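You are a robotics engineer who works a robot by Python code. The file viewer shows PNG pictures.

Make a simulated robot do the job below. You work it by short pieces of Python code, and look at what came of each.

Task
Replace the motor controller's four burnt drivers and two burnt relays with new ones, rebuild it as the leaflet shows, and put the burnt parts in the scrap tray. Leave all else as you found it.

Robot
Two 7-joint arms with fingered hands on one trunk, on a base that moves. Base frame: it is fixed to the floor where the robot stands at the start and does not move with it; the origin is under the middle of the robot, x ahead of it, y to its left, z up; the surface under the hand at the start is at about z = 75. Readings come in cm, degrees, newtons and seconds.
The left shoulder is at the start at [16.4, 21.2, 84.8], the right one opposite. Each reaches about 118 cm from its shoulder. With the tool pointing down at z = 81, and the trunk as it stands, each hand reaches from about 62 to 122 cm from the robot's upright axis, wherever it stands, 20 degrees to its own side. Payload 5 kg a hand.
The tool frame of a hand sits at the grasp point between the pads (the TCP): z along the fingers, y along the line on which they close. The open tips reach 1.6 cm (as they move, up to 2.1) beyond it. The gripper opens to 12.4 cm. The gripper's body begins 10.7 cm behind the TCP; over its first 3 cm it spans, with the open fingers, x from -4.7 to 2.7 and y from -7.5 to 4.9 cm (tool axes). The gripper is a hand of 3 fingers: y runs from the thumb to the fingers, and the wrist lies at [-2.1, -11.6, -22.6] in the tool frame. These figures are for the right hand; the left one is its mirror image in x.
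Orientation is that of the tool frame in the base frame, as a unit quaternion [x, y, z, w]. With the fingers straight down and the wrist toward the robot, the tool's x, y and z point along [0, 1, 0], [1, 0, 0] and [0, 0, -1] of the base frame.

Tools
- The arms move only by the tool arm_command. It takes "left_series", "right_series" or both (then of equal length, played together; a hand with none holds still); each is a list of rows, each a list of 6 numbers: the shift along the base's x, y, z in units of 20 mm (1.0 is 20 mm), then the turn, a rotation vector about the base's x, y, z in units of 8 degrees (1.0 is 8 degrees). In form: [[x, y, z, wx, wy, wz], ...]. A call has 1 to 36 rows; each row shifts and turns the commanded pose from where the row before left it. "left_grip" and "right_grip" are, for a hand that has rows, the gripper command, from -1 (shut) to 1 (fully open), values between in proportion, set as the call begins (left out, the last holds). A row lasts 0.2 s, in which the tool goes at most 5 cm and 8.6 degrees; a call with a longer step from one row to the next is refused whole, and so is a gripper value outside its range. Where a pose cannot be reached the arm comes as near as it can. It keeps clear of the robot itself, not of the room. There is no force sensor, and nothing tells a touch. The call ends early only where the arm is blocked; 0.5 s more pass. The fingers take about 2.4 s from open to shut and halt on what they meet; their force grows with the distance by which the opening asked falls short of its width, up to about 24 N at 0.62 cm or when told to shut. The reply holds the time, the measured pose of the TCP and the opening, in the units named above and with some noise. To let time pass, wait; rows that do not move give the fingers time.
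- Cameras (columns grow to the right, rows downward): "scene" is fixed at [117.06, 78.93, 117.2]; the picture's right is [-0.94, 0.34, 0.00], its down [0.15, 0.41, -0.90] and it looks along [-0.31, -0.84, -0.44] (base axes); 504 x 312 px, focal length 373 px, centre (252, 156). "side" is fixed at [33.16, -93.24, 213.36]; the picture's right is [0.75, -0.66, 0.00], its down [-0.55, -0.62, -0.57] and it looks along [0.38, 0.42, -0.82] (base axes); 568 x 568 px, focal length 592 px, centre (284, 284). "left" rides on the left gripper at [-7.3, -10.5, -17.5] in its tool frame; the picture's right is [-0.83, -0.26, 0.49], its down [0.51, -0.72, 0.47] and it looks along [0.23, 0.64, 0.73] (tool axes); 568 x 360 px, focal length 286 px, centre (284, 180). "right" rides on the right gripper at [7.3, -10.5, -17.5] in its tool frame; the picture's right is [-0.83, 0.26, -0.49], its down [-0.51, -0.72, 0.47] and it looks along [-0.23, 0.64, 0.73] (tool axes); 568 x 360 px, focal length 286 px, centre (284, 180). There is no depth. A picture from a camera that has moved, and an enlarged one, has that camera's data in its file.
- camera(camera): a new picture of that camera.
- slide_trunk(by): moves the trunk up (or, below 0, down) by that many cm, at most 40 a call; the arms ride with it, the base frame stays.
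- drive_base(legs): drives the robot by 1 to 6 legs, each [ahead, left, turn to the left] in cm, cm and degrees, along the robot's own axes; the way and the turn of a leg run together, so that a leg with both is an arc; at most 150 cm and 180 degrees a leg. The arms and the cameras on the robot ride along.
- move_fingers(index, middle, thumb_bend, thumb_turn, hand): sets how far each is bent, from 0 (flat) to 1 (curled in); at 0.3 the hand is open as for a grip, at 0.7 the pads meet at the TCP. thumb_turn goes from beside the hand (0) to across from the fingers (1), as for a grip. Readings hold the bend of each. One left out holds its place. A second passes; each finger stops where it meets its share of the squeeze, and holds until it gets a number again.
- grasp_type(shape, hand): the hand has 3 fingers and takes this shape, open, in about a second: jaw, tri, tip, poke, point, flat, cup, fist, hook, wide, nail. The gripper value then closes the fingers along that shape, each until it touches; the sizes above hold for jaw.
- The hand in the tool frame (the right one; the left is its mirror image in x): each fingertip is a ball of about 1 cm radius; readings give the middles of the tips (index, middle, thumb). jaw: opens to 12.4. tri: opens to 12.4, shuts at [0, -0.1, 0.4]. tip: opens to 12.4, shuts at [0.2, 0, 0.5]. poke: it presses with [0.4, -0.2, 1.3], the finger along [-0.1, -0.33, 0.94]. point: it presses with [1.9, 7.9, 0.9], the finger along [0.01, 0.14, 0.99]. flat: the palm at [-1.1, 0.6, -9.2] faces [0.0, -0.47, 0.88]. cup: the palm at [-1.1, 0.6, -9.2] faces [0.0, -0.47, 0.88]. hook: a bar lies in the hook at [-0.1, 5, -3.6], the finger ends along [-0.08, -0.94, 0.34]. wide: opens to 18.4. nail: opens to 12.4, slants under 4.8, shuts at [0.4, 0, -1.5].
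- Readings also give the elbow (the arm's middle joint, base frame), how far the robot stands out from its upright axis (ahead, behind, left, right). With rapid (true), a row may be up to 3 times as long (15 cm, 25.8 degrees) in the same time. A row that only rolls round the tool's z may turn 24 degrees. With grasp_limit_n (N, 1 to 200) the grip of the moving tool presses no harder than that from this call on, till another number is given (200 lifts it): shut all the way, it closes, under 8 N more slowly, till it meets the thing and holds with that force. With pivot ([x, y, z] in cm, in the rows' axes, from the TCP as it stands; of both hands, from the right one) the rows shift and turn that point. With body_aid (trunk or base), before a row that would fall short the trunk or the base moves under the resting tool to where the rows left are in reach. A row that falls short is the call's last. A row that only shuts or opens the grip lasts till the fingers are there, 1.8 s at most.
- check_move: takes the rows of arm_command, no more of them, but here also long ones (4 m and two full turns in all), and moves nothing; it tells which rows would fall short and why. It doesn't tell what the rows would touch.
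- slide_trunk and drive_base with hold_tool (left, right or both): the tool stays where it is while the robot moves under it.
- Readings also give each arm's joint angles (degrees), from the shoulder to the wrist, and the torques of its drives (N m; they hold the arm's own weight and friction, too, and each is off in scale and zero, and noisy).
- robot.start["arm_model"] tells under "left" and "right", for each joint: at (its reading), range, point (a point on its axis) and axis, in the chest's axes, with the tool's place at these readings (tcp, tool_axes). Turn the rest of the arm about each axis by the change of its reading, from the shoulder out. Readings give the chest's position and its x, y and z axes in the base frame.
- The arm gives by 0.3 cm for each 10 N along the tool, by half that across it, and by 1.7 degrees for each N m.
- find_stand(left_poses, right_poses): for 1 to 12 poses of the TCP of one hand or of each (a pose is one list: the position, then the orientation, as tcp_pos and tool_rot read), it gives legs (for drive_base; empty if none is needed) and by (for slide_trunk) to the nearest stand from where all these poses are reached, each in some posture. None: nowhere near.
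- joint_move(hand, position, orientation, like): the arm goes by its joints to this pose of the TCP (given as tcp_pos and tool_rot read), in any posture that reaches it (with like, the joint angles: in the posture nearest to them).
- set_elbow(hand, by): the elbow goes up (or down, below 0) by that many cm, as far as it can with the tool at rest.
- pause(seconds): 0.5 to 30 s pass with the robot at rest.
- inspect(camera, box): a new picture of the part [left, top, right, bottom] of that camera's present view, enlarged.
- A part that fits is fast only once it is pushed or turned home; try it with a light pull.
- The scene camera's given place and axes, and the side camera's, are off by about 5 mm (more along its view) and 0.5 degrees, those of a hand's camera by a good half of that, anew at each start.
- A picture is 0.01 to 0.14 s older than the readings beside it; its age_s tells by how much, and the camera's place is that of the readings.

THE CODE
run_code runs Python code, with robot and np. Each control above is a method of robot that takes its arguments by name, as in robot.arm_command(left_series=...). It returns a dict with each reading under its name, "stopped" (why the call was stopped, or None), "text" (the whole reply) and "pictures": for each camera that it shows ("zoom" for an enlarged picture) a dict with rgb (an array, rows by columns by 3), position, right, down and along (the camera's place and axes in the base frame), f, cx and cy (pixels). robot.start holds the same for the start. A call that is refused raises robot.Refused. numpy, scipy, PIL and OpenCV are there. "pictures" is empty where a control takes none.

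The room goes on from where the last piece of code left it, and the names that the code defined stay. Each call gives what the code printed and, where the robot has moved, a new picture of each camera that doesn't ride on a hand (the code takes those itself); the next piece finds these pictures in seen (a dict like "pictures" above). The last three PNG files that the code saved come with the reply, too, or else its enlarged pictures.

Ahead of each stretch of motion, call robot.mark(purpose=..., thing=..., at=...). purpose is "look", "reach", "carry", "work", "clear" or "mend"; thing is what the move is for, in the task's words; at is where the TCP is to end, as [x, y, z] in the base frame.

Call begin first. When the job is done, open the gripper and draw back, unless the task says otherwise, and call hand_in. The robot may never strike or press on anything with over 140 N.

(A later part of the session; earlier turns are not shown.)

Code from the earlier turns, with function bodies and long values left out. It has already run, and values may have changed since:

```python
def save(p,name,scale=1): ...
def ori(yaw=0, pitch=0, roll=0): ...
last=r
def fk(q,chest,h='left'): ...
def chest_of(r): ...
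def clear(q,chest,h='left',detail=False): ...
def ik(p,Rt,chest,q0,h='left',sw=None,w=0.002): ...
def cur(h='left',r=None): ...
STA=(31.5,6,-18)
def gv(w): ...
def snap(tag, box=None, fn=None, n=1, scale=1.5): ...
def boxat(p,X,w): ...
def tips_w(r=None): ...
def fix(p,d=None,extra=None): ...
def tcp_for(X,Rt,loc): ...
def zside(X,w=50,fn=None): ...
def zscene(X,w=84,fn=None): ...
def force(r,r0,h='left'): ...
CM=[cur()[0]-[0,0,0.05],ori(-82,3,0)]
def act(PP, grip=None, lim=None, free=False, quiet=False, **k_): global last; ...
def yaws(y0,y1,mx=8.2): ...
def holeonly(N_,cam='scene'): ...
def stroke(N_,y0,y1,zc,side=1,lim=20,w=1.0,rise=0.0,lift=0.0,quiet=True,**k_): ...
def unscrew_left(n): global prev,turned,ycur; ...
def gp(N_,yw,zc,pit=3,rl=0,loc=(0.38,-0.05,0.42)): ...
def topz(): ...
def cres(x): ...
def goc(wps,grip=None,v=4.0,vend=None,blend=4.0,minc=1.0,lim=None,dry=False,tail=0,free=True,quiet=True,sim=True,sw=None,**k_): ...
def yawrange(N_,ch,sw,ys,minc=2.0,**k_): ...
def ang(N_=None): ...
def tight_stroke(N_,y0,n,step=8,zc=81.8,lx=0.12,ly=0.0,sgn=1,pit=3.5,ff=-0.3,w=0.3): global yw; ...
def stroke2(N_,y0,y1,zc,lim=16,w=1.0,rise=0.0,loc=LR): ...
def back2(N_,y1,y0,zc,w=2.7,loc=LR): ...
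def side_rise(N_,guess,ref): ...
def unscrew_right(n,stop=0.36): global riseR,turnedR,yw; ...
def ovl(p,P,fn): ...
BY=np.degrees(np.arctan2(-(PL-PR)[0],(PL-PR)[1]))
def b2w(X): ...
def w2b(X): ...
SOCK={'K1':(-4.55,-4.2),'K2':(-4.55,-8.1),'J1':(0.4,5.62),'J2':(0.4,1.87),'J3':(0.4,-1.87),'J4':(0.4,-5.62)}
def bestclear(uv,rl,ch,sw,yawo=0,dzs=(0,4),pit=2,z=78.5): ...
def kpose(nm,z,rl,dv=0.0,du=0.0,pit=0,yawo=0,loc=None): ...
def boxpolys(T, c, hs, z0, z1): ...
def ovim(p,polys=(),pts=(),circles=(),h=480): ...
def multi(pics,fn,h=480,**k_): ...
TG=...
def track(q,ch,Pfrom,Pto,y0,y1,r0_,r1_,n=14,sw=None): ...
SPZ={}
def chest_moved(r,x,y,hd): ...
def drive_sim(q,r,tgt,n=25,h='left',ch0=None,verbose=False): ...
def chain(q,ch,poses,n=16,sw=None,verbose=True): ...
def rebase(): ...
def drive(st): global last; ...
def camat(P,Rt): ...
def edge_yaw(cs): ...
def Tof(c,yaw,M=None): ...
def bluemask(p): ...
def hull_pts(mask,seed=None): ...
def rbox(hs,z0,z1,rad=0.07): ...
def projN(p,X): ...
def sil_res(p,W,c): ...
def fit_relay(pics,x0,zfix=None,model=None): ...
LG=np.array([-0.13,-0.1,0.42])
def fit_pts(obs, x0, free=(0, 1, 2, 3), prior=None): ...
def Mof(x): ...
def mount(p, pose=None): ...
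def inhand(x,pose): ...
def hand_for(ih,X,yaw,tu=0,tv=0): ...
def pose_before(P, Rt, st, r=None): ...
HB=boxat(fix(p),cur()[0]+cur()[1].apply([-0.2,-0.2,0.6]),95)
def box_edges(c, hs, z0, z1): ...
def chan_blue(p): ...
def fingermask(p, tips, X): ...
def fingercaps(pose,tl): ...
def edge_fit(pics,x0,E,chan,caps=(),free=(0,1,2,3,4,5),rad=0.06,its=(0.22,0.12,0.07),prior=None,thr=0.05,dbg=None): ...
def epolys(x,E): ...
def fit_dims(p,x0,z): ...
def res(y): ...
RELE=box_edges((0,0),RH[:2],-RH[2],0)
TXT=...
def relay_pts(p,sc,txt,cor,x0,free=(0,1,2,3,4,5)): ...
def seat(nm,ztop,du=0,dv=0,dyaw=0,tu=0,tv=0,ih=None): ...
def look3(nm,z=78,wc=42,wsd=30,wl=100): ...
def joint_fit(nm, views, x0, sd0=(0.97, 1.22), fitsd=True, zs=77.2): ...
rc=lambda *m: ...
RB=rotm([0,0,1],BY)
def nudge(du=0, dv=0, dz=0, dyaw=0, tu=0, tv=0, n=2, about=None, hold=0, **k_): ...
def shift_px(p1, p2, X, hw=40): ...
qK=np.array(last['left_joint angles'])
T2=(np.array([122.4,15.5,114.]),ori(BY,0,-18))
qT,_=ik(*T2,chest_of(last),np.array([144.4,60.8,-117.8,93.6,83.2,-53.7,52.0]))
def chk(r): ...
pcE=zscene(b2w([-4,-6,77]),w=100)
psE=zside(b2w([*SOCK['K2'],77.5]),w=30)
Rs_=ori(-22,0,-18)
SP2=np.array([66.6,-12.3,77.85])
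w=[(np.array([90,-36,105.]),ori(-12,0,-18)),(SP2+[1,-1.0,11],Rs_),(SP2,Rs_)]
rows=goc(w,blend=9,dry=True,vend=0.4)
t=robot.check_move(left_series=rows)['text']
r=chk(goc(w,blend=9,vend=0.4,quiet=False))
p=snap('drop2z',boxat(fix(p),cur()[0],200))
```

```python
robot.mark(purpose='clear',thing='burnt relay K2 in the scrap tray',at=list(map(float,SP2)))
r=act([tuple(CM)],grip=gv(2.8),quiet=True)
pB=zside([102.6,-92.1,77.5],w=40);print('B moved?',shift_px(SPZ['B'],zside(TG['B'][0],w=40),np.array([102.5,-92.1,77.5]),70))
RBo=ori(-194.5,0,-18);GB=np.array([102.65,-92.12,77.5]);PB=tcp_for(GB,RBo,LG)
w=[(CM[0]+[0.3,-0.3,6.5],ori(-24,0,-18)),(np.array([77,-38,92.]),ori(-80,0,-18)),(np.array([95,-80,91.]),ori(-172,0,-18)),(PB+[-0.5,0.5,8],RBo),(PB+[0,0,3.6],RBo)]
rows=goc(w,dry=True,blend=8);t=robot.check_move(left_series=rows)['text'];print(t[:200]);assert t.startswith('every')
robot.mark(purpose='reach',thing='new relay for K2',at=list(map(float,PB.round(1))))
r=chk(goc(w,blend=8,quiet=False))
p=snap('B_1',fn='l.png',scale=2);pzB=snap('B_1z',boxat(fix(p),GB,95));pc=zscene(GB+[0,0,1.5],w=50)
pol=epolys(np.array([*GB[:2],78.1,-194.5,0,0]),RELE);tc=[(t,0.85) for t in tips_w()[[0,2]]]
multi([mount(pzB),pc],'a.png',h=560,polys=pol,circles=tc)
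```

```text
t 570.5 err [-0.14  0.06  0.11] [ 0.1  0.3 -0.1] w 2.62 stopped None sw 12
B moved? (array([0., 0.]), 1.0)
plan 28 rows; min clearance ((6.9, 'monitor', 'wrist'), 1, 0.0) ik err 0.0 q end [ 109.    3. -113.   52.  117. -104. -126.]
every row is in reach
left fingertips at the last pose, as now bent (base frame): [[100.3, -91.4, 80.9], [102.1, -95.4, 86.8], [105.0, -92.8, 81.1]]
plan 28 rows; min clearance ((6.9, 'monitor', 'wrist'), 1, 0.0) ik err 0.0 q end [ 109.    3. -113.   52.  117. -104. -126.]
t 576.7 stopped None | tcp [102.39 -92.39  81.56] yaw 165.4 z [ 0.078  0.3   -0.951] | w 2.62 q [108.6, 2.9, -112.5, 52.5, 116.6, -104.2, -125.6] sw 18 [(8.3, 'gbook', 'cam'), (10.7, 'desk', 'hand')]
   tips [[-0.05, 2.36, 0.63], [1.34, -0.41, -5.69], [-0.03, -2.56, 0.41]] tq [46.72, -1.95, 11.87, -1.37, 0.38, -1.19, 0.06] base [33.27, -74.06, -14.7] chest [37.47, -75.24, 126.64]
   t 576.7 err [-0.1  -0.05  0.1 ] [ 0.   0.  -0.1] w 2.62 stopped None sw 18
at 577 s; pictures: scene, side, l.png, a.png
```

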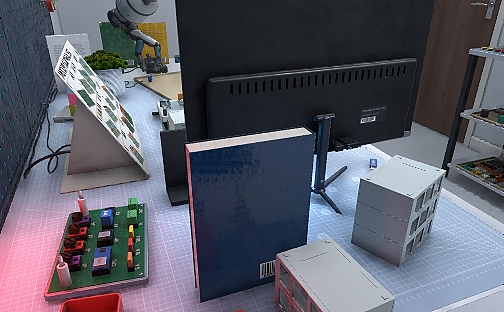

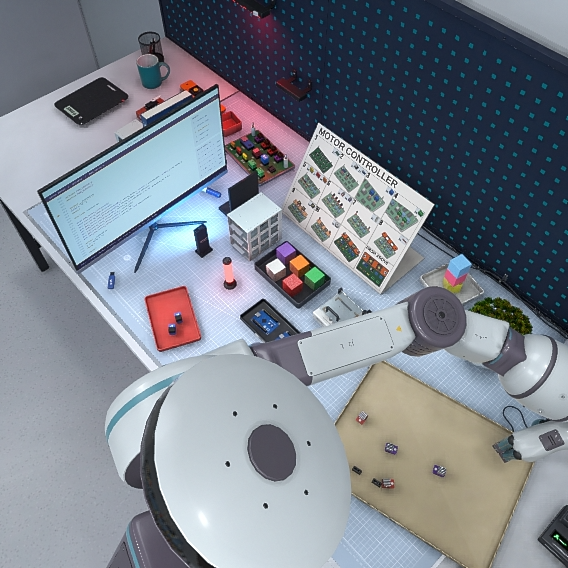

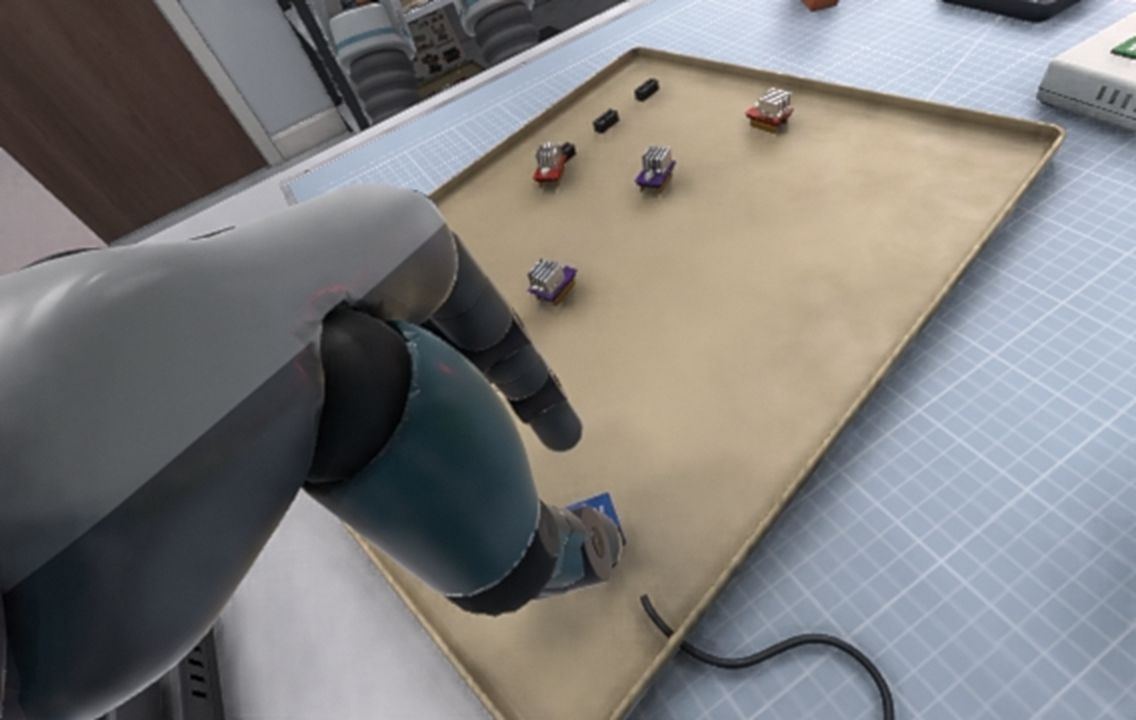

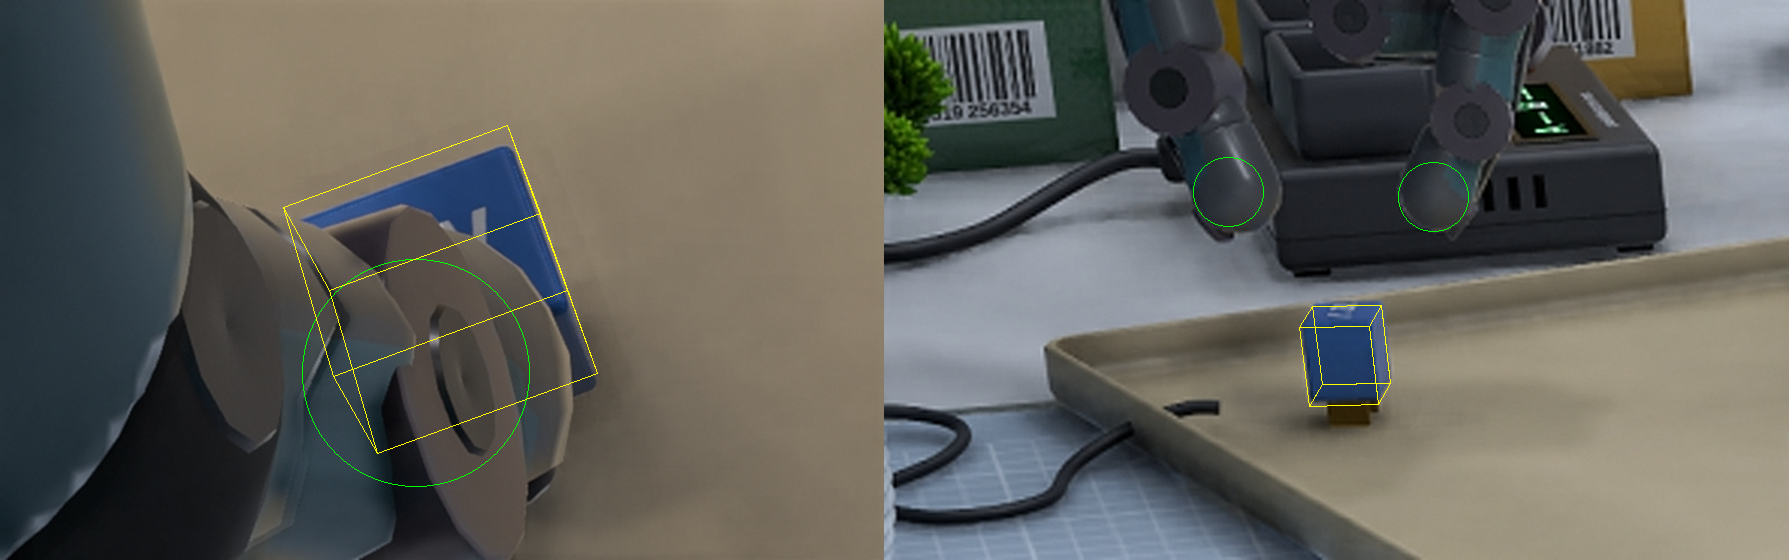

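```python
GB=np.array([102.78,-92.15,77.5]);PB=tcp_for(GB,RBo,LG)
r=chk(goc([(PB,RBo)],v=2.2,vend=0.4))
p=snap('B_2');pz1=snap('B_2z',HB)
r=act([tuple(CM)]*3,grip=gv(0.3),lim=10)
pzB=snap('B_3z',HB);pc=zscene(GB,w=36)
multi([pz1,pzB],'a.png',h=500);multi([pc],'b.png',h=500)
```

```text
plan 3 rows; min clearance ((7.0, 'desk', 'hand'), 3, 0.0) ik err 0.0 q end [ 106.    1. -114.   48.  115. -103. -128.]
   t 577.7 err [-0.1   0.1  -0.09] [-0.1  0.2 -0.1] w 2.62 stopped None sw 19
t 579.6 stopped None | tcp [102.54 -92.24  77.75] yaw 165.4 z [ 0.078  0.297 -0.952] | w 1.17 q [106.3, 1.3, -114.0, 48.5, 115.9, -102.8, -128.0] sw 19 [(7.0, 'desk', 'hand'), (7.9, 'gbook', 'cam')]
   tips [[-0.25, 1.4, 0.48], [1.33, -0.41, -6.94], [-0.04, -1.8, 0.27]] tq [45.47, -3.23, 10.96, -1.21, 0.5, -1.25, 0.13] base [33.27, -74.06, -14.7] chest [37.65, -75.27, 126.45]
   t 579.6 err [-0.04  0.1  -0.08] [-0.1 -0.  -0.1] w 1.17 stopped None sw 19
at 580 s; pictures: scene, side, a.png, b.png
```

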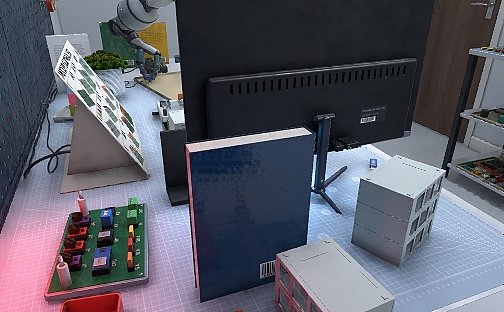

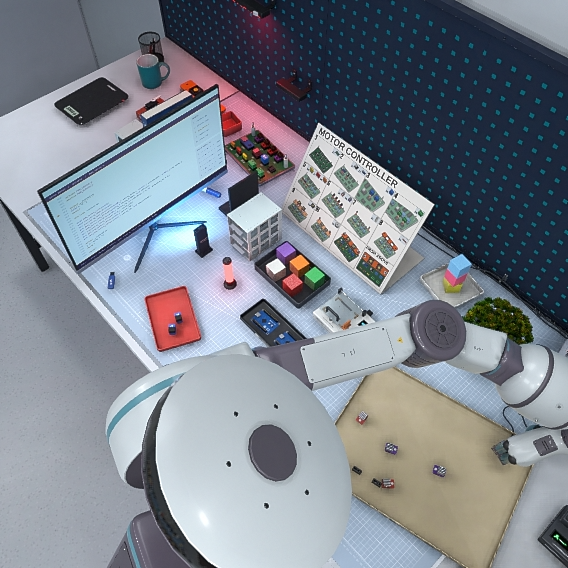

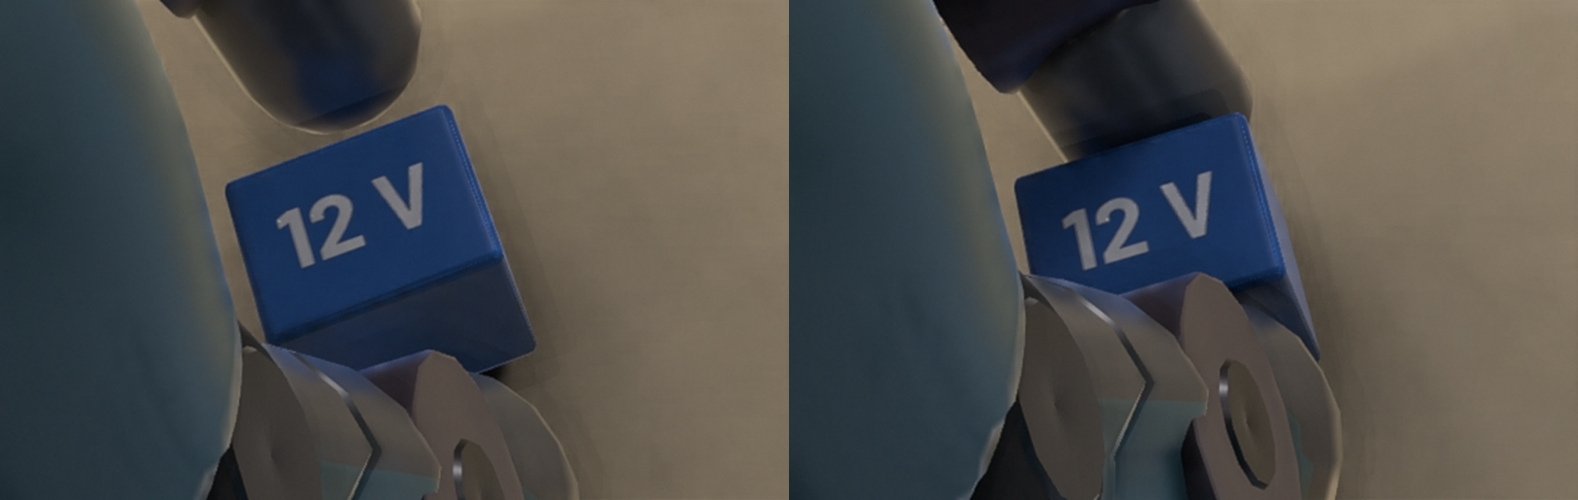

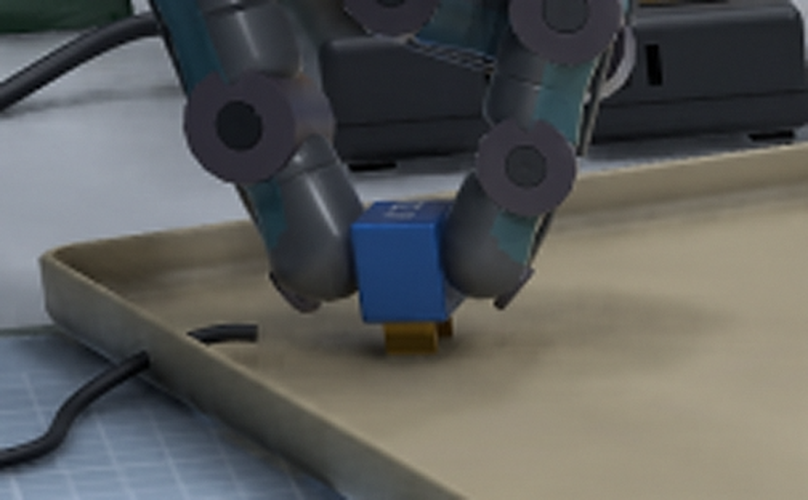

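```python
sc=500/360;o=789
txt=[(1081-o,270),(1082-o,211),(1147-o,250),(1161-o,184),(1213-o,171),(1208-o,233)]
cor=[((1,1,0),(1012-o,179)),((1,-1,0),(1247-o,109)),((-1,-1,0),(1287-o,280)),((-1,-1,-1),(1322-o,362))]
xb,e=relay_pts(mount(pzB),sc,txt,cor,[*GB[:2],78.1,-198,0,0]);print(xb,e)
IH=inhand(xb,pzB['tool']);print(IH[0])
chS=chest_moved(last,*STA)
H=seat('K2',79.25);print(H[0],(H[1]*ori(BY,0,-18).inv()).as_rotvec(degrees=True))
for sw in (24,30):
    for dz in (0,8,16):
        q,e=ik(H[0]+[0,0,dz],H[1],chS,qK,sw=sw-dz*0.45);print(sw,dz,clear(q,chS,'left',True))
```

```text
[ 103.019  -92.136   78.405 -199.481   -0.719   -1.913] [ 1.  1.  3. -3.  1.  2. -0.  1.  0.  0. -1.  2. -2. -2. -3. -0. -1. -1.  1.  1.]
[-0.412 -0.437 -0.555]
[122.448  13.753  78.585] [1.105 1.786 4.83 ]
24 0 [(1.3, 'monitor', 'wrist'), (3.2, 'book', 'fore15'), (3.5, 'bulge', 'wrist')]
24 8 [(1.1, 'monitor', 'wrist'), (5.2, 'bulge', 'wrist'), (6.2, 'lamp1', 'hand')]
24 16 [(1.1, 'monitor', 'wrist'), (6.7, 'lamp1', 'hand'), (11.2, 'bulge', 'wrist')]
30 0 [(1.4, 'monitor', 'wrist'), (3.5, 'bulge', 'wrist'), (4.2, 'book', 'fore15')]
30 8 [(1.2, 'monitor', 'wrist'), (5.2, 'bulge', 'wrist'), (6.2, 'lamp1', 'hand')]
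30 16 [(1.1, 'monitor', 'wrist'), (6.7, 'lamp1', 'hand'), (11.2, 'bulge', 'wrist')]
at 580 s; pictures: none, as the robot has not moved
```

```python
TP=pose_before([122.6,14.6,114],ori(BY,0,-18),STA);print(TP[0])
w=[(CM[0]+[0,0,7],CM[1]),(np.array([103,-84,98.]),ori(-145,0,-18)),(np.array([112,-72,110.]),ori(-65,0,-18)),TP]
rows=goc(w,dry=True,blend=7);t=robot.check_move(left_series=rows)['text'];print(t[:200]);assert t.startswith('every')
robot.mark(purpose='carry',thing='new relay to socket K2',at=[122.4,13.8,78.7])
r=chk(goc(w,blend=7,quiet=False,lim=6,grip=gv(0.3)))
pzB=snap('B_4z',HB);multi([pzB],'a.png',h=720)
print(drive_sim(np.array(r['left_joint angles']),r,STA),r['left_elbow'])
```

```text
[123.724 -60.23  114.   ]
plan 29 rows; min clearance ((7.7, 'gbook', 'wrist'), 5, 0.0) ik err 0.0 q end [ 157.   56. -137.   93.   95.  -40.   54.]
every row is in reach
left fingertips at the last pose, as now bent (base frame): [[125.2, -60.7, 113.6], [123.6, -56.8, 120.1], [122.0, -60.2, 113.7]]
plan 29 rows; min clearance ((7.7, 'gbook', 'wrist'), 5, 0.0) ik err 0.0 q end [ 157.   56. -137.   93.   95.  -40.   54.]
t 585.9 stopped None | tcp [123.76 -60.13 113.84] yaw -2.2 z [-0.016 -0.308 -0.951] | w 1.05 q [144.6, 60.5, -118.7, 93.1, 87.1, -48.6, 54.3] sw 12 [(10.8, 'wall', 'hand'), (21.4, 'leaf1', 'hand')]
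   tips [[-0.25, 1.4, 0.48], [1.22, -0.31, -7.12], [-0.01, -1.98, 0.39]] tq [37.91, -15.45, 20.8, -4.03, -0.02, 1.4, 0.1] base [33.26, -74.06, -14.7] chest [37.61, -75.24, 126.48]
   t 585.9 err [ 0.04  0.1  -0.16] [0.  0.2 0.2] w 1.05 stopped None sw 12
[(4.4, 'leaf1', 'part', np.float64(0.29)), (4.4, 'leaf1', 'part', np.float64(0.33)), (4.4, 'leaf1', 'part', np.float64(0.38))] [78.28, -22.79, 136.7]
at 586 s; pictures: scene, side, a.png
```

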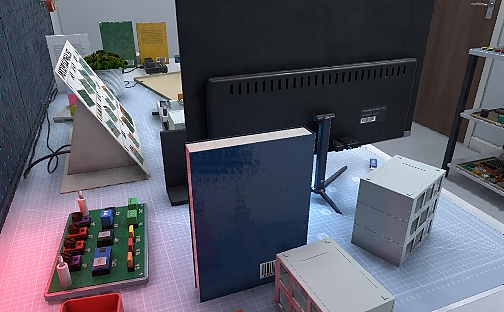

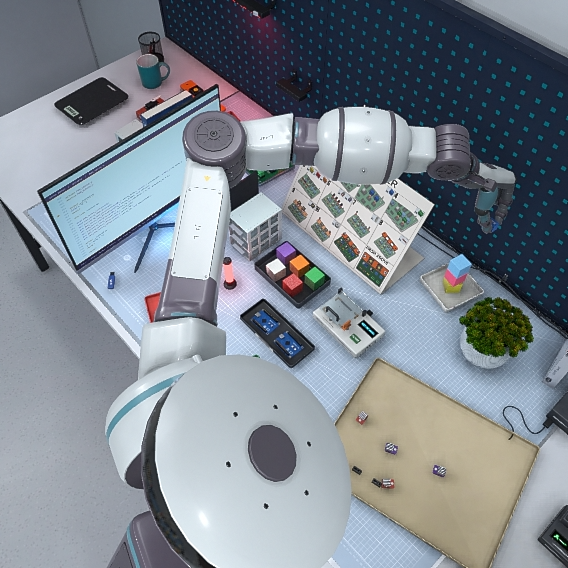

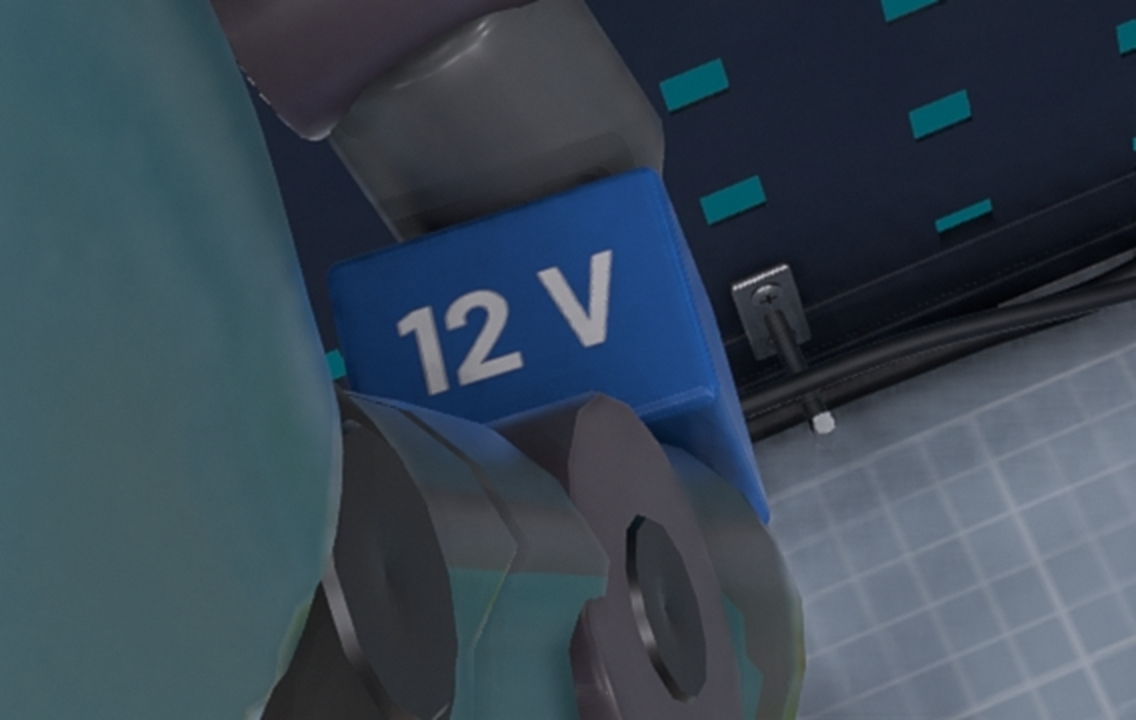

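```python
r=chk(drive((31.6,6,-18)))
pzB=snap('B_5z',HB)
txt=[(431,395),(432,306),(523,364),(537,272),(613,251),(606,339)]
cor=[((1,1,0),(326,266)),((1,-1,0),(657,162)),((-1,-1,0),(718,403)),((-1,-1,-1),(773,523))]
tp,Rt=cur();xb,e=relay_pts(mount(pzB),2,txt,cor,list(tp+Rt.apply([-0.4,-0.3,-0.4]))+[BY-4,0,0]);print(xb,e)
xb2,n,e=edge_fit([mount(pzB)],xb,RELE,chan_blue,fingercaps(cur(),last['left_fingertips'])[:1],prior=[20,20,100,1,1,1],its=(0.1,0.07));print(xb2,n,e)
IH=inhand((xb+xb2)/2,cur());print(IH[0])
multi([mount(pzB)],'a.png',h=720,polys=epolys(xb,RELE),pts=[xb[:3]+Mof(xb)@m for m in TXT])
H=seat('K2',80.5,dyaw=-1.8,tu=-0.8);print(H[0],(H[1]*ori(BY,0,-18).inv()).as_rotvec(degrees=True))
w=[(H[0]+[0.6,0.5,19],H[1]),(H[0]+[0.2,0.1,5],H[1]),H]
rows=goc(w,dry=True,blend=6)
```

```text
sim [(4.4, 'leaf1', 'part', np.float64(0.29))]
t 593.0 stopped None | tcp [123.55  13.62 113.99] yaw -5.7 z [-0.027 -0.306 -0.952] | w 1.17 q [144.7, 60.6, -118.7, 93.2, 86.8, -48.4, 54.3] sw 12 [(9.1, 'monitor', 'upper'), (10.8, 'wall', 'hand')]
   tips [[-0.25, 1.4, 0.48], [1.22, -0.31, -7.12], [0.05, -1.81, 0.36]] tq [33.14, -12.68, 18.22, -2.77, -0.46, 0.95, 0.21] base [31.71, 4.81, -18.3] chest [36.67, 3.6, 126.5]
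[123.242  13.432 114.306  -9.788  -1.218  -1.432] [-1. -0.  0.  0.  0.  1.  2. -0.  0.  0. -0.  1. -0. -1. -1.  0.  0. -2.  0.  0.]
[123.314  13.426 114.31   -9.311  -1.43   -1.748] 44 0.4
[-0.304 -0.25  -0.237]
[122.286  13.732  80.178] [0.834 1.245 2.015]
plan 12 rows; min clearance ((1.8, 'monitor', 'wrist'), 10, 0.0) ik err 0.0 q end [ 118.   56. -123.   88.   56.  -26.   81.]
at 593 s; pictures: scene, side, a.png
```

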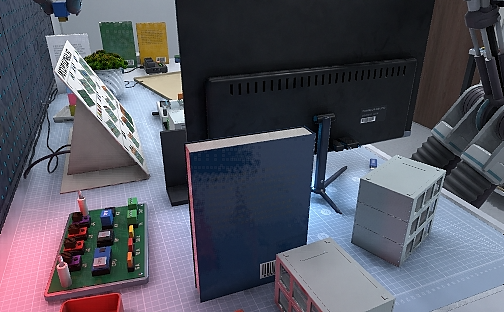

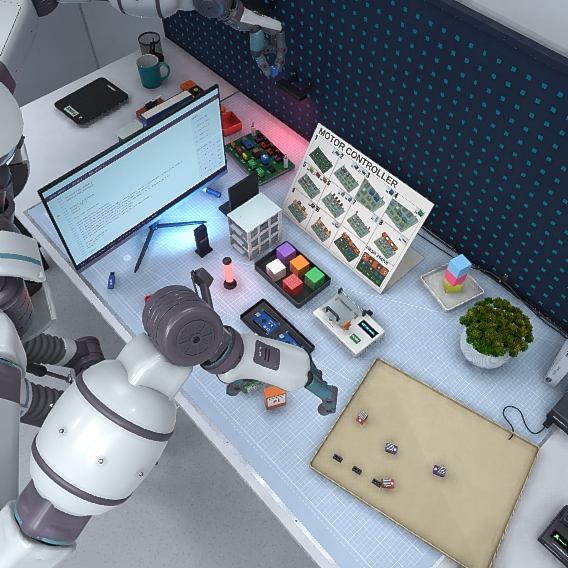

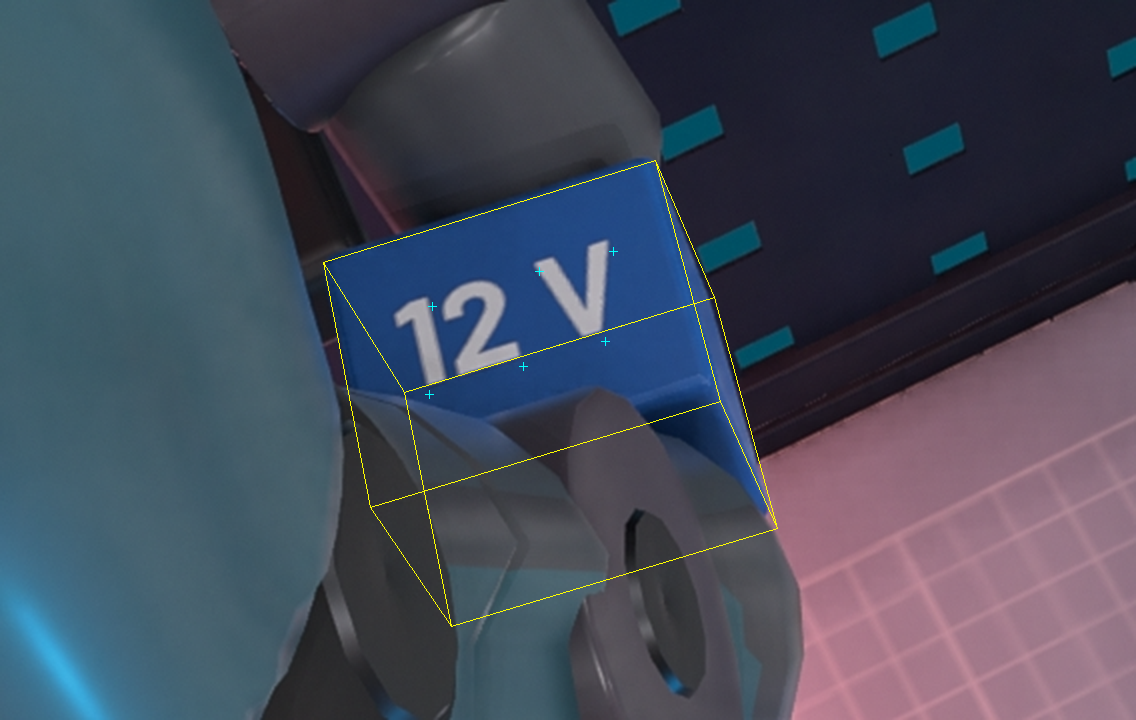

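```python
robot.mark(purpose='carry',thing='new relay to socket K2',at=[122.3,13.7,78.9])
r=chk(goc(w,blend=6,quiet=False,vend=0.4))
pl,pc,ps=look3('K2',78.3)
multi([pl],'a.png',h=720);multi([pc,ps],'b.png',h=700)
```

```text
plan 12 rows; min clearance ((1.8, 'monitor', 'wrist'), 10, 0.0) ik err 0.0 q end [ 118.   56. -123.   88.   56.  -26.   81.]
t 595.9 stopped None | tcp [122.32  13.78  80.24] yaw -3.8 z [-0.04  -0.298 -0.954] | w 1.24 q [116.4, 56.6, -120.7, 88.7, 56.4, -27.1, 79.0] sw 24 [(1.9, 'monitor', 'wrist'), (3.8, 'bulge', 'wrist')]
   tips [[-0.25, 1.4, 0.48], [1.22, -0.31, -7.12], [0.01, -1.76, 0.35]] tq [35.54, -0.59, 15.57, 1.06, -0.38, 0.74, 0.21] base [31.71, 4.83, -18.3] chest [36.61, 3.73, 126.08]
   t 595.9 err [0.03 0.05 0.06] [-0.2 -0.1 -0.1] w 1.24 stopped None sw 24
at 596 s; pictures: scene, side, a.png, b.png
```

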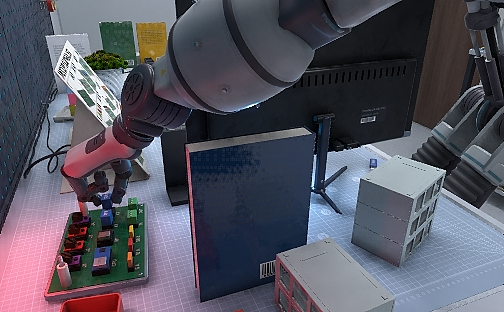

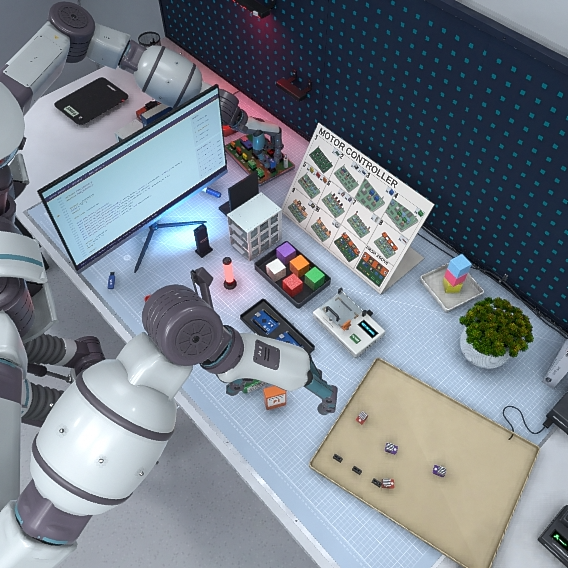

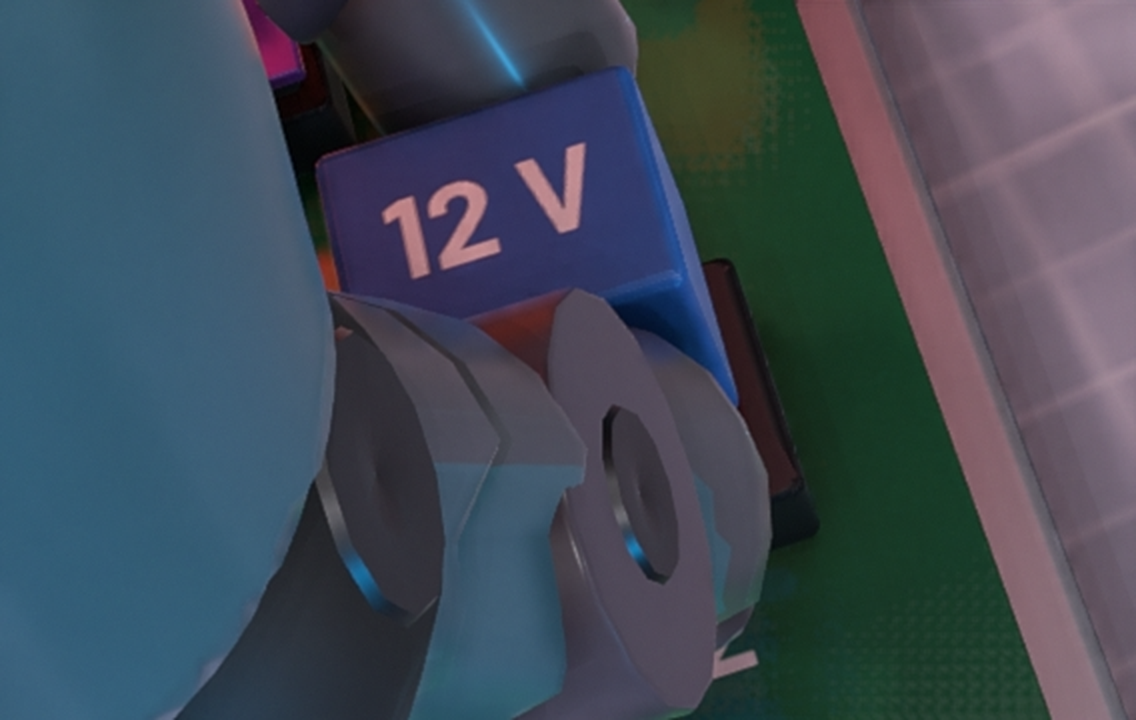

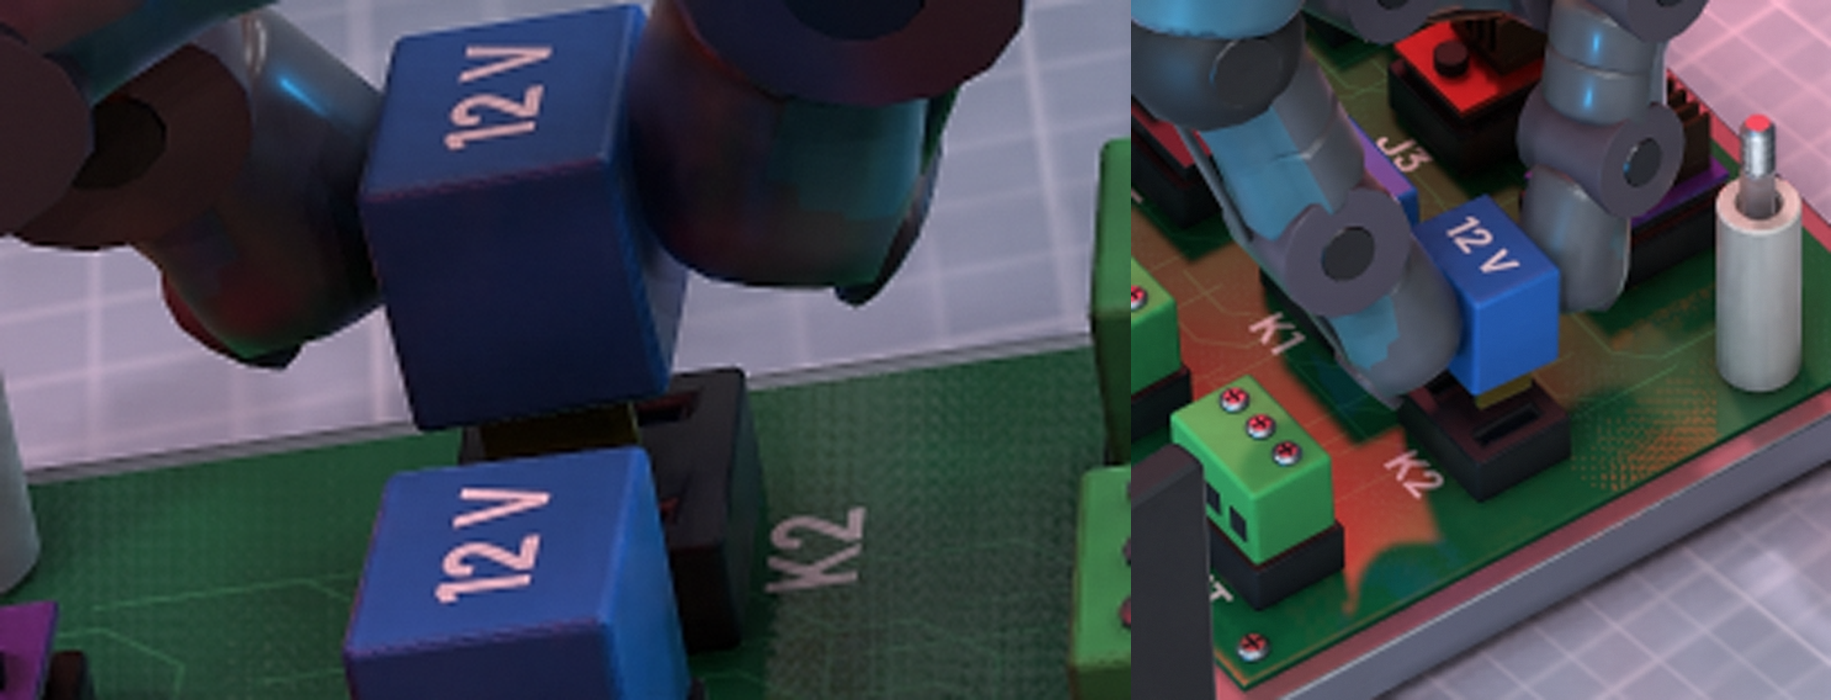

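```python
vs=[(pc,700/312,0,[(('c',-1,1,77.2),(729,551)),(('c',-1,-1,77.2),(744,367)),(('c',-1,1,76.3),(743,648))],
     [(rc(1,1,0),(359,201)),(rc(-1,1,0),(612,160)),(rc(1,-1,0),(392,40)),(rc(-1,-1,0),(642,2)),(rc(1,1,-1),(413,431)),(rc(-1,1,-1),(668,392))]),
    (ps,700/568,1131,[(('c',-1,-1,77.2),(1479,463)),(('c',-1,-1,76.3),(1481,500)),(('c',1,-1,77.2),(1570,414)),((0,-0.65,77.2),(1505,424))],
     [(rc(1,1,0),(1482,195)),(rc(1,-1,0),(1559,263)),(rc(-1,-1,0),(1476,309)),(rc(-1,-1,-1),(1475,396)),(rc(1,-1,-1),(1557,351)),((0,-0.7,-2.6),(1505,397))]),
    (mount(pl),2,0,[(('c',1,-1,77.2),(728,257)),(('c',-1,-1,77.2),(804,486)),(('c',-1,-1,76.3),(822,531))],
     [(rc(1,1,0),(314,160)),(rc(1,-1,0),(629,63)),(rc(-1,-1,0),(688,285)),(rc(-1,-1,-1),(741,407))]+list(zip(TXT,[(413,279),(415,195),(501,251),(514,164),(586,143),(580,228)])))]
x,f=joint_fit('K2',vs,np.r_[b2w([*SOCK['K2'],80.5]),BY,0,0],sd0=(0.93,1.13),fitsd=False);print(f)
print('pins',[ (w2b(x[:3]+Mof(x)@np.array([0,s_*0.65,-2.6]))-[*SOCK['K2'],77.2]).round(2) for s_ in (1,-1)])
```

```text
part top [ 0.11  0.15 80.4 ] yaw -0.8 tilt u -0.1 v 2.0 sock [0.93 1.13] offs [ 4. -6.  1.  1.  6. -9.] rms 1.8
[-5. -7.  1.  2. -1.  0. -0. -1.  0.  1.  2. -1. -0.  1.  2.  0. -1.  1.  0. -0. -2.  1. -2.  3. -0.  2.  1. -1.  2. -4.  1.  3. -0. -2. -0. -2.  1.  3. -1.
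 -4.  0.  0.  1. -1. -1.  1. -0.  1.  1.  1. -4. -1. -1. -4. -1. -1.  1.  0.  1.  2.  1.  0.  2.  0.  0.  1.  0. -1.  0. -0. -0.  0.]
pins [array([0.03, 0.79, 0.6 ]), array([ 0.01, -0.51,  0.6 ])]
at 596 s; pictures: none, as the robot has not moved
```

```python
r0=last
c0=CM[0].copy()
r=act([(c0+RB@[-0.06,-0.17,-0.25],CM[1]),(c0+RB@[-0.06,-0.17,-0.6],CM[1])],quiet=True,free=True)
print(RB.T@(cur()[0]-cur('left',r0)[0]),force(r,r0).round(1))
pl,pc,ps=look3('K2',78.3,wsd=20)
multi([pl],'a.png',h=600);multi([pc,ps],'b.png',h=700)
```

```text
t 596.8 err [-0.07  0.03  0.1 ] [-0.2 -0.1  0. ] w 1.25 stopped None sw 24
[-0.153 -0.176 -0.54 ] [ 2.6 -1.  -3.6]
at 597 s; pictures: scene, side, a.png, b.png
```

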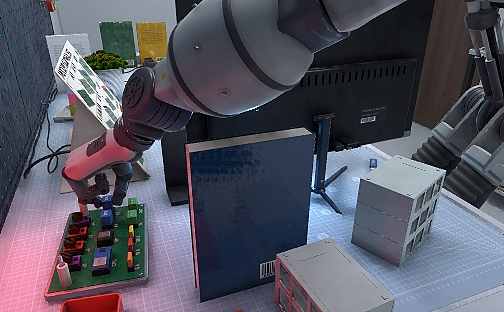

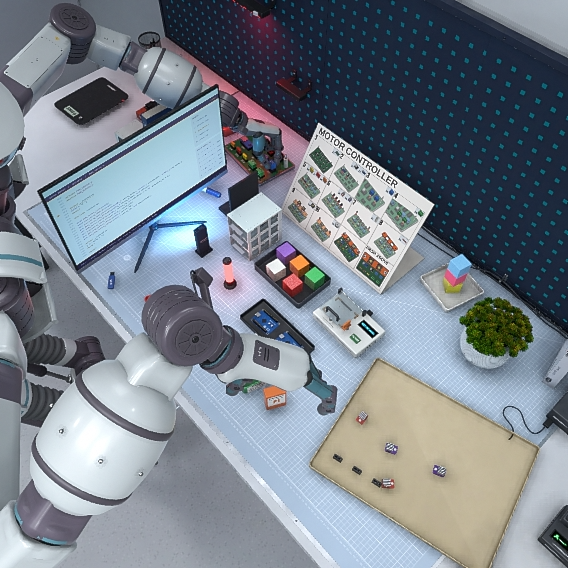

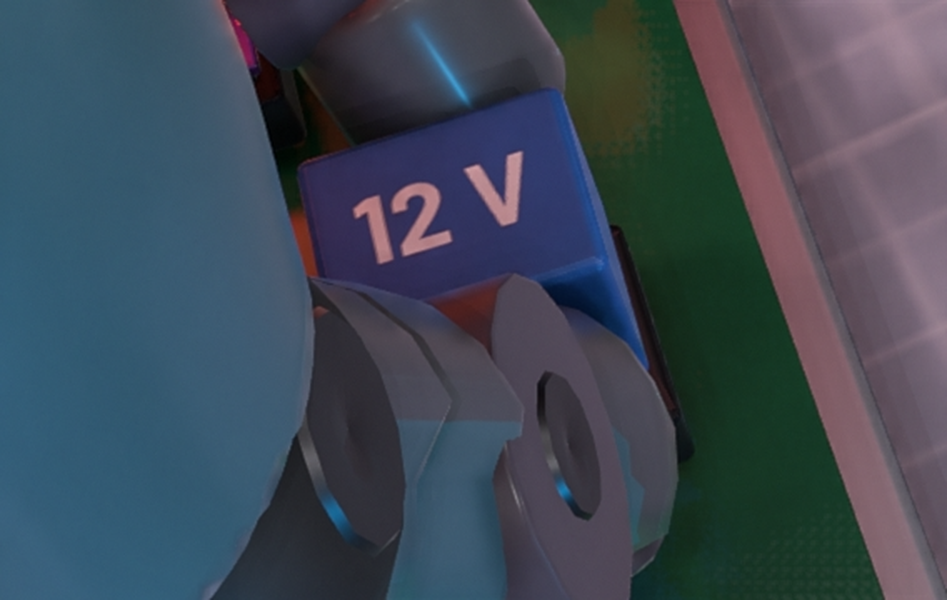

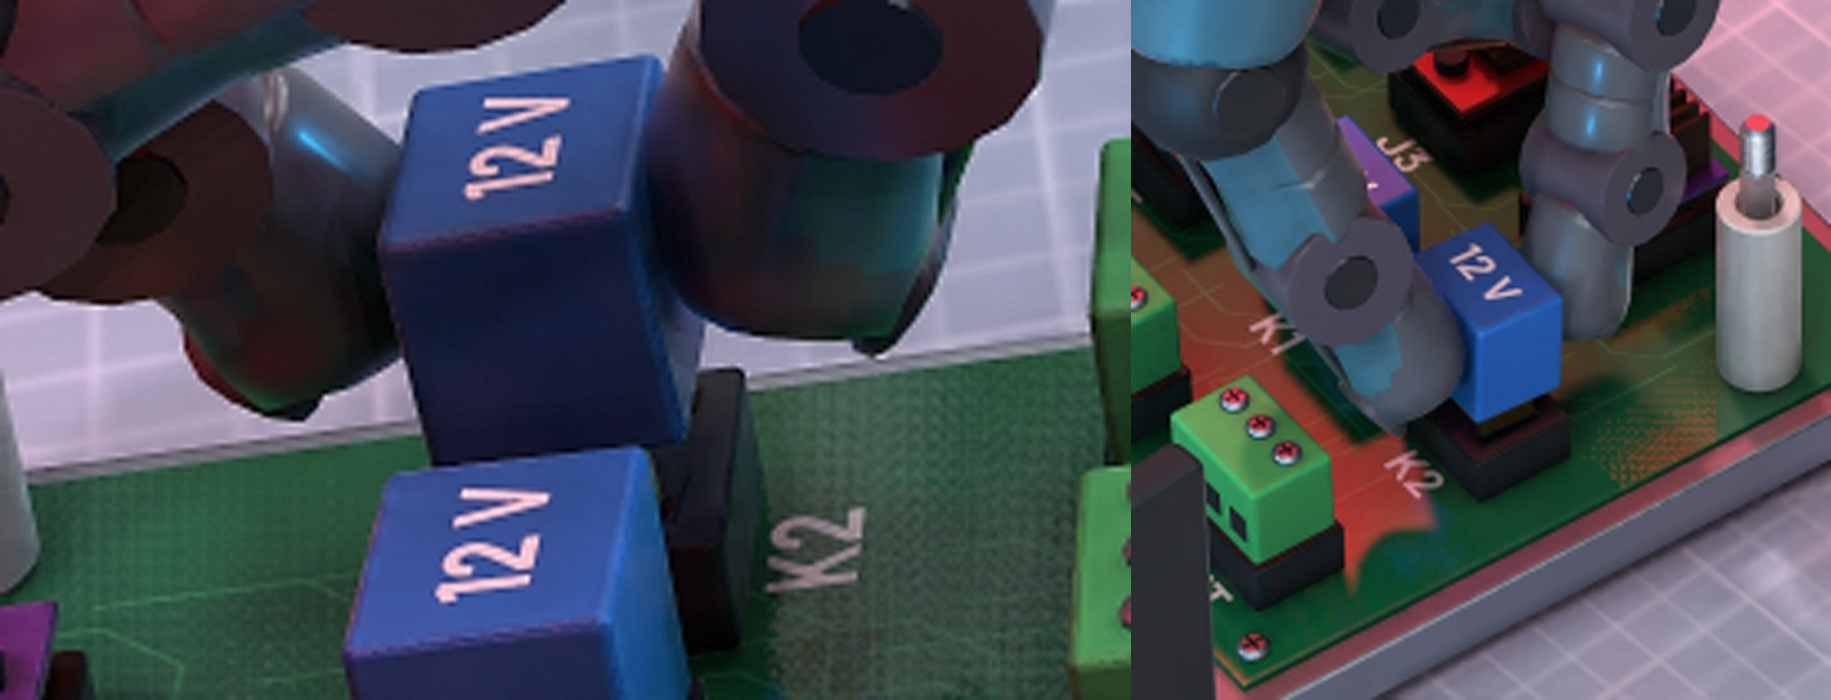

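```python
robot.mark(purpose='work',thing='new relay into socket K2',at=[122.3,13.6,78.9])
pc1=pc;c0=CM[0].copy()
r=act([(c0+RB@[-0.04,0,-0.2],CM[1]),(c0+RB@[-0.04,0,-0.5],CM[1]),(c0+RB@[-0.04,0,-0.8],CM[1])],quiet=True,grip=gv(0.3),lim=10)
print(RB.T@(cur()[0]-cur('left',r0)[0]),force(r,r0).round(1),r['left_fingertips'])
pl,pc,ps=look3('K2',78.3)
print(shift_px(pc1,pc,b2w([*SOCK['K2'],79.9]),35))
multi([pl],'a.png',h=500);multi([pc,ps],'b.png',h=700)
```

```text
t 597.6 err [ 0.05 -0.03  0.4 ] [-0.2 -0.2  0. ] w 1.21 stopped None sw 24
[-0.089 -0.22  -1.01 ] [-0.4 -0.1 -8.8] [[-0.3, 1.47, 0.49], [1.22, -0.31, -7.12], [-0.17, -1.66, 0.28]]
(array([0.  , 0.25]), 0.89)
at 598 s; pictures: scene, side, a.png, b.png
```

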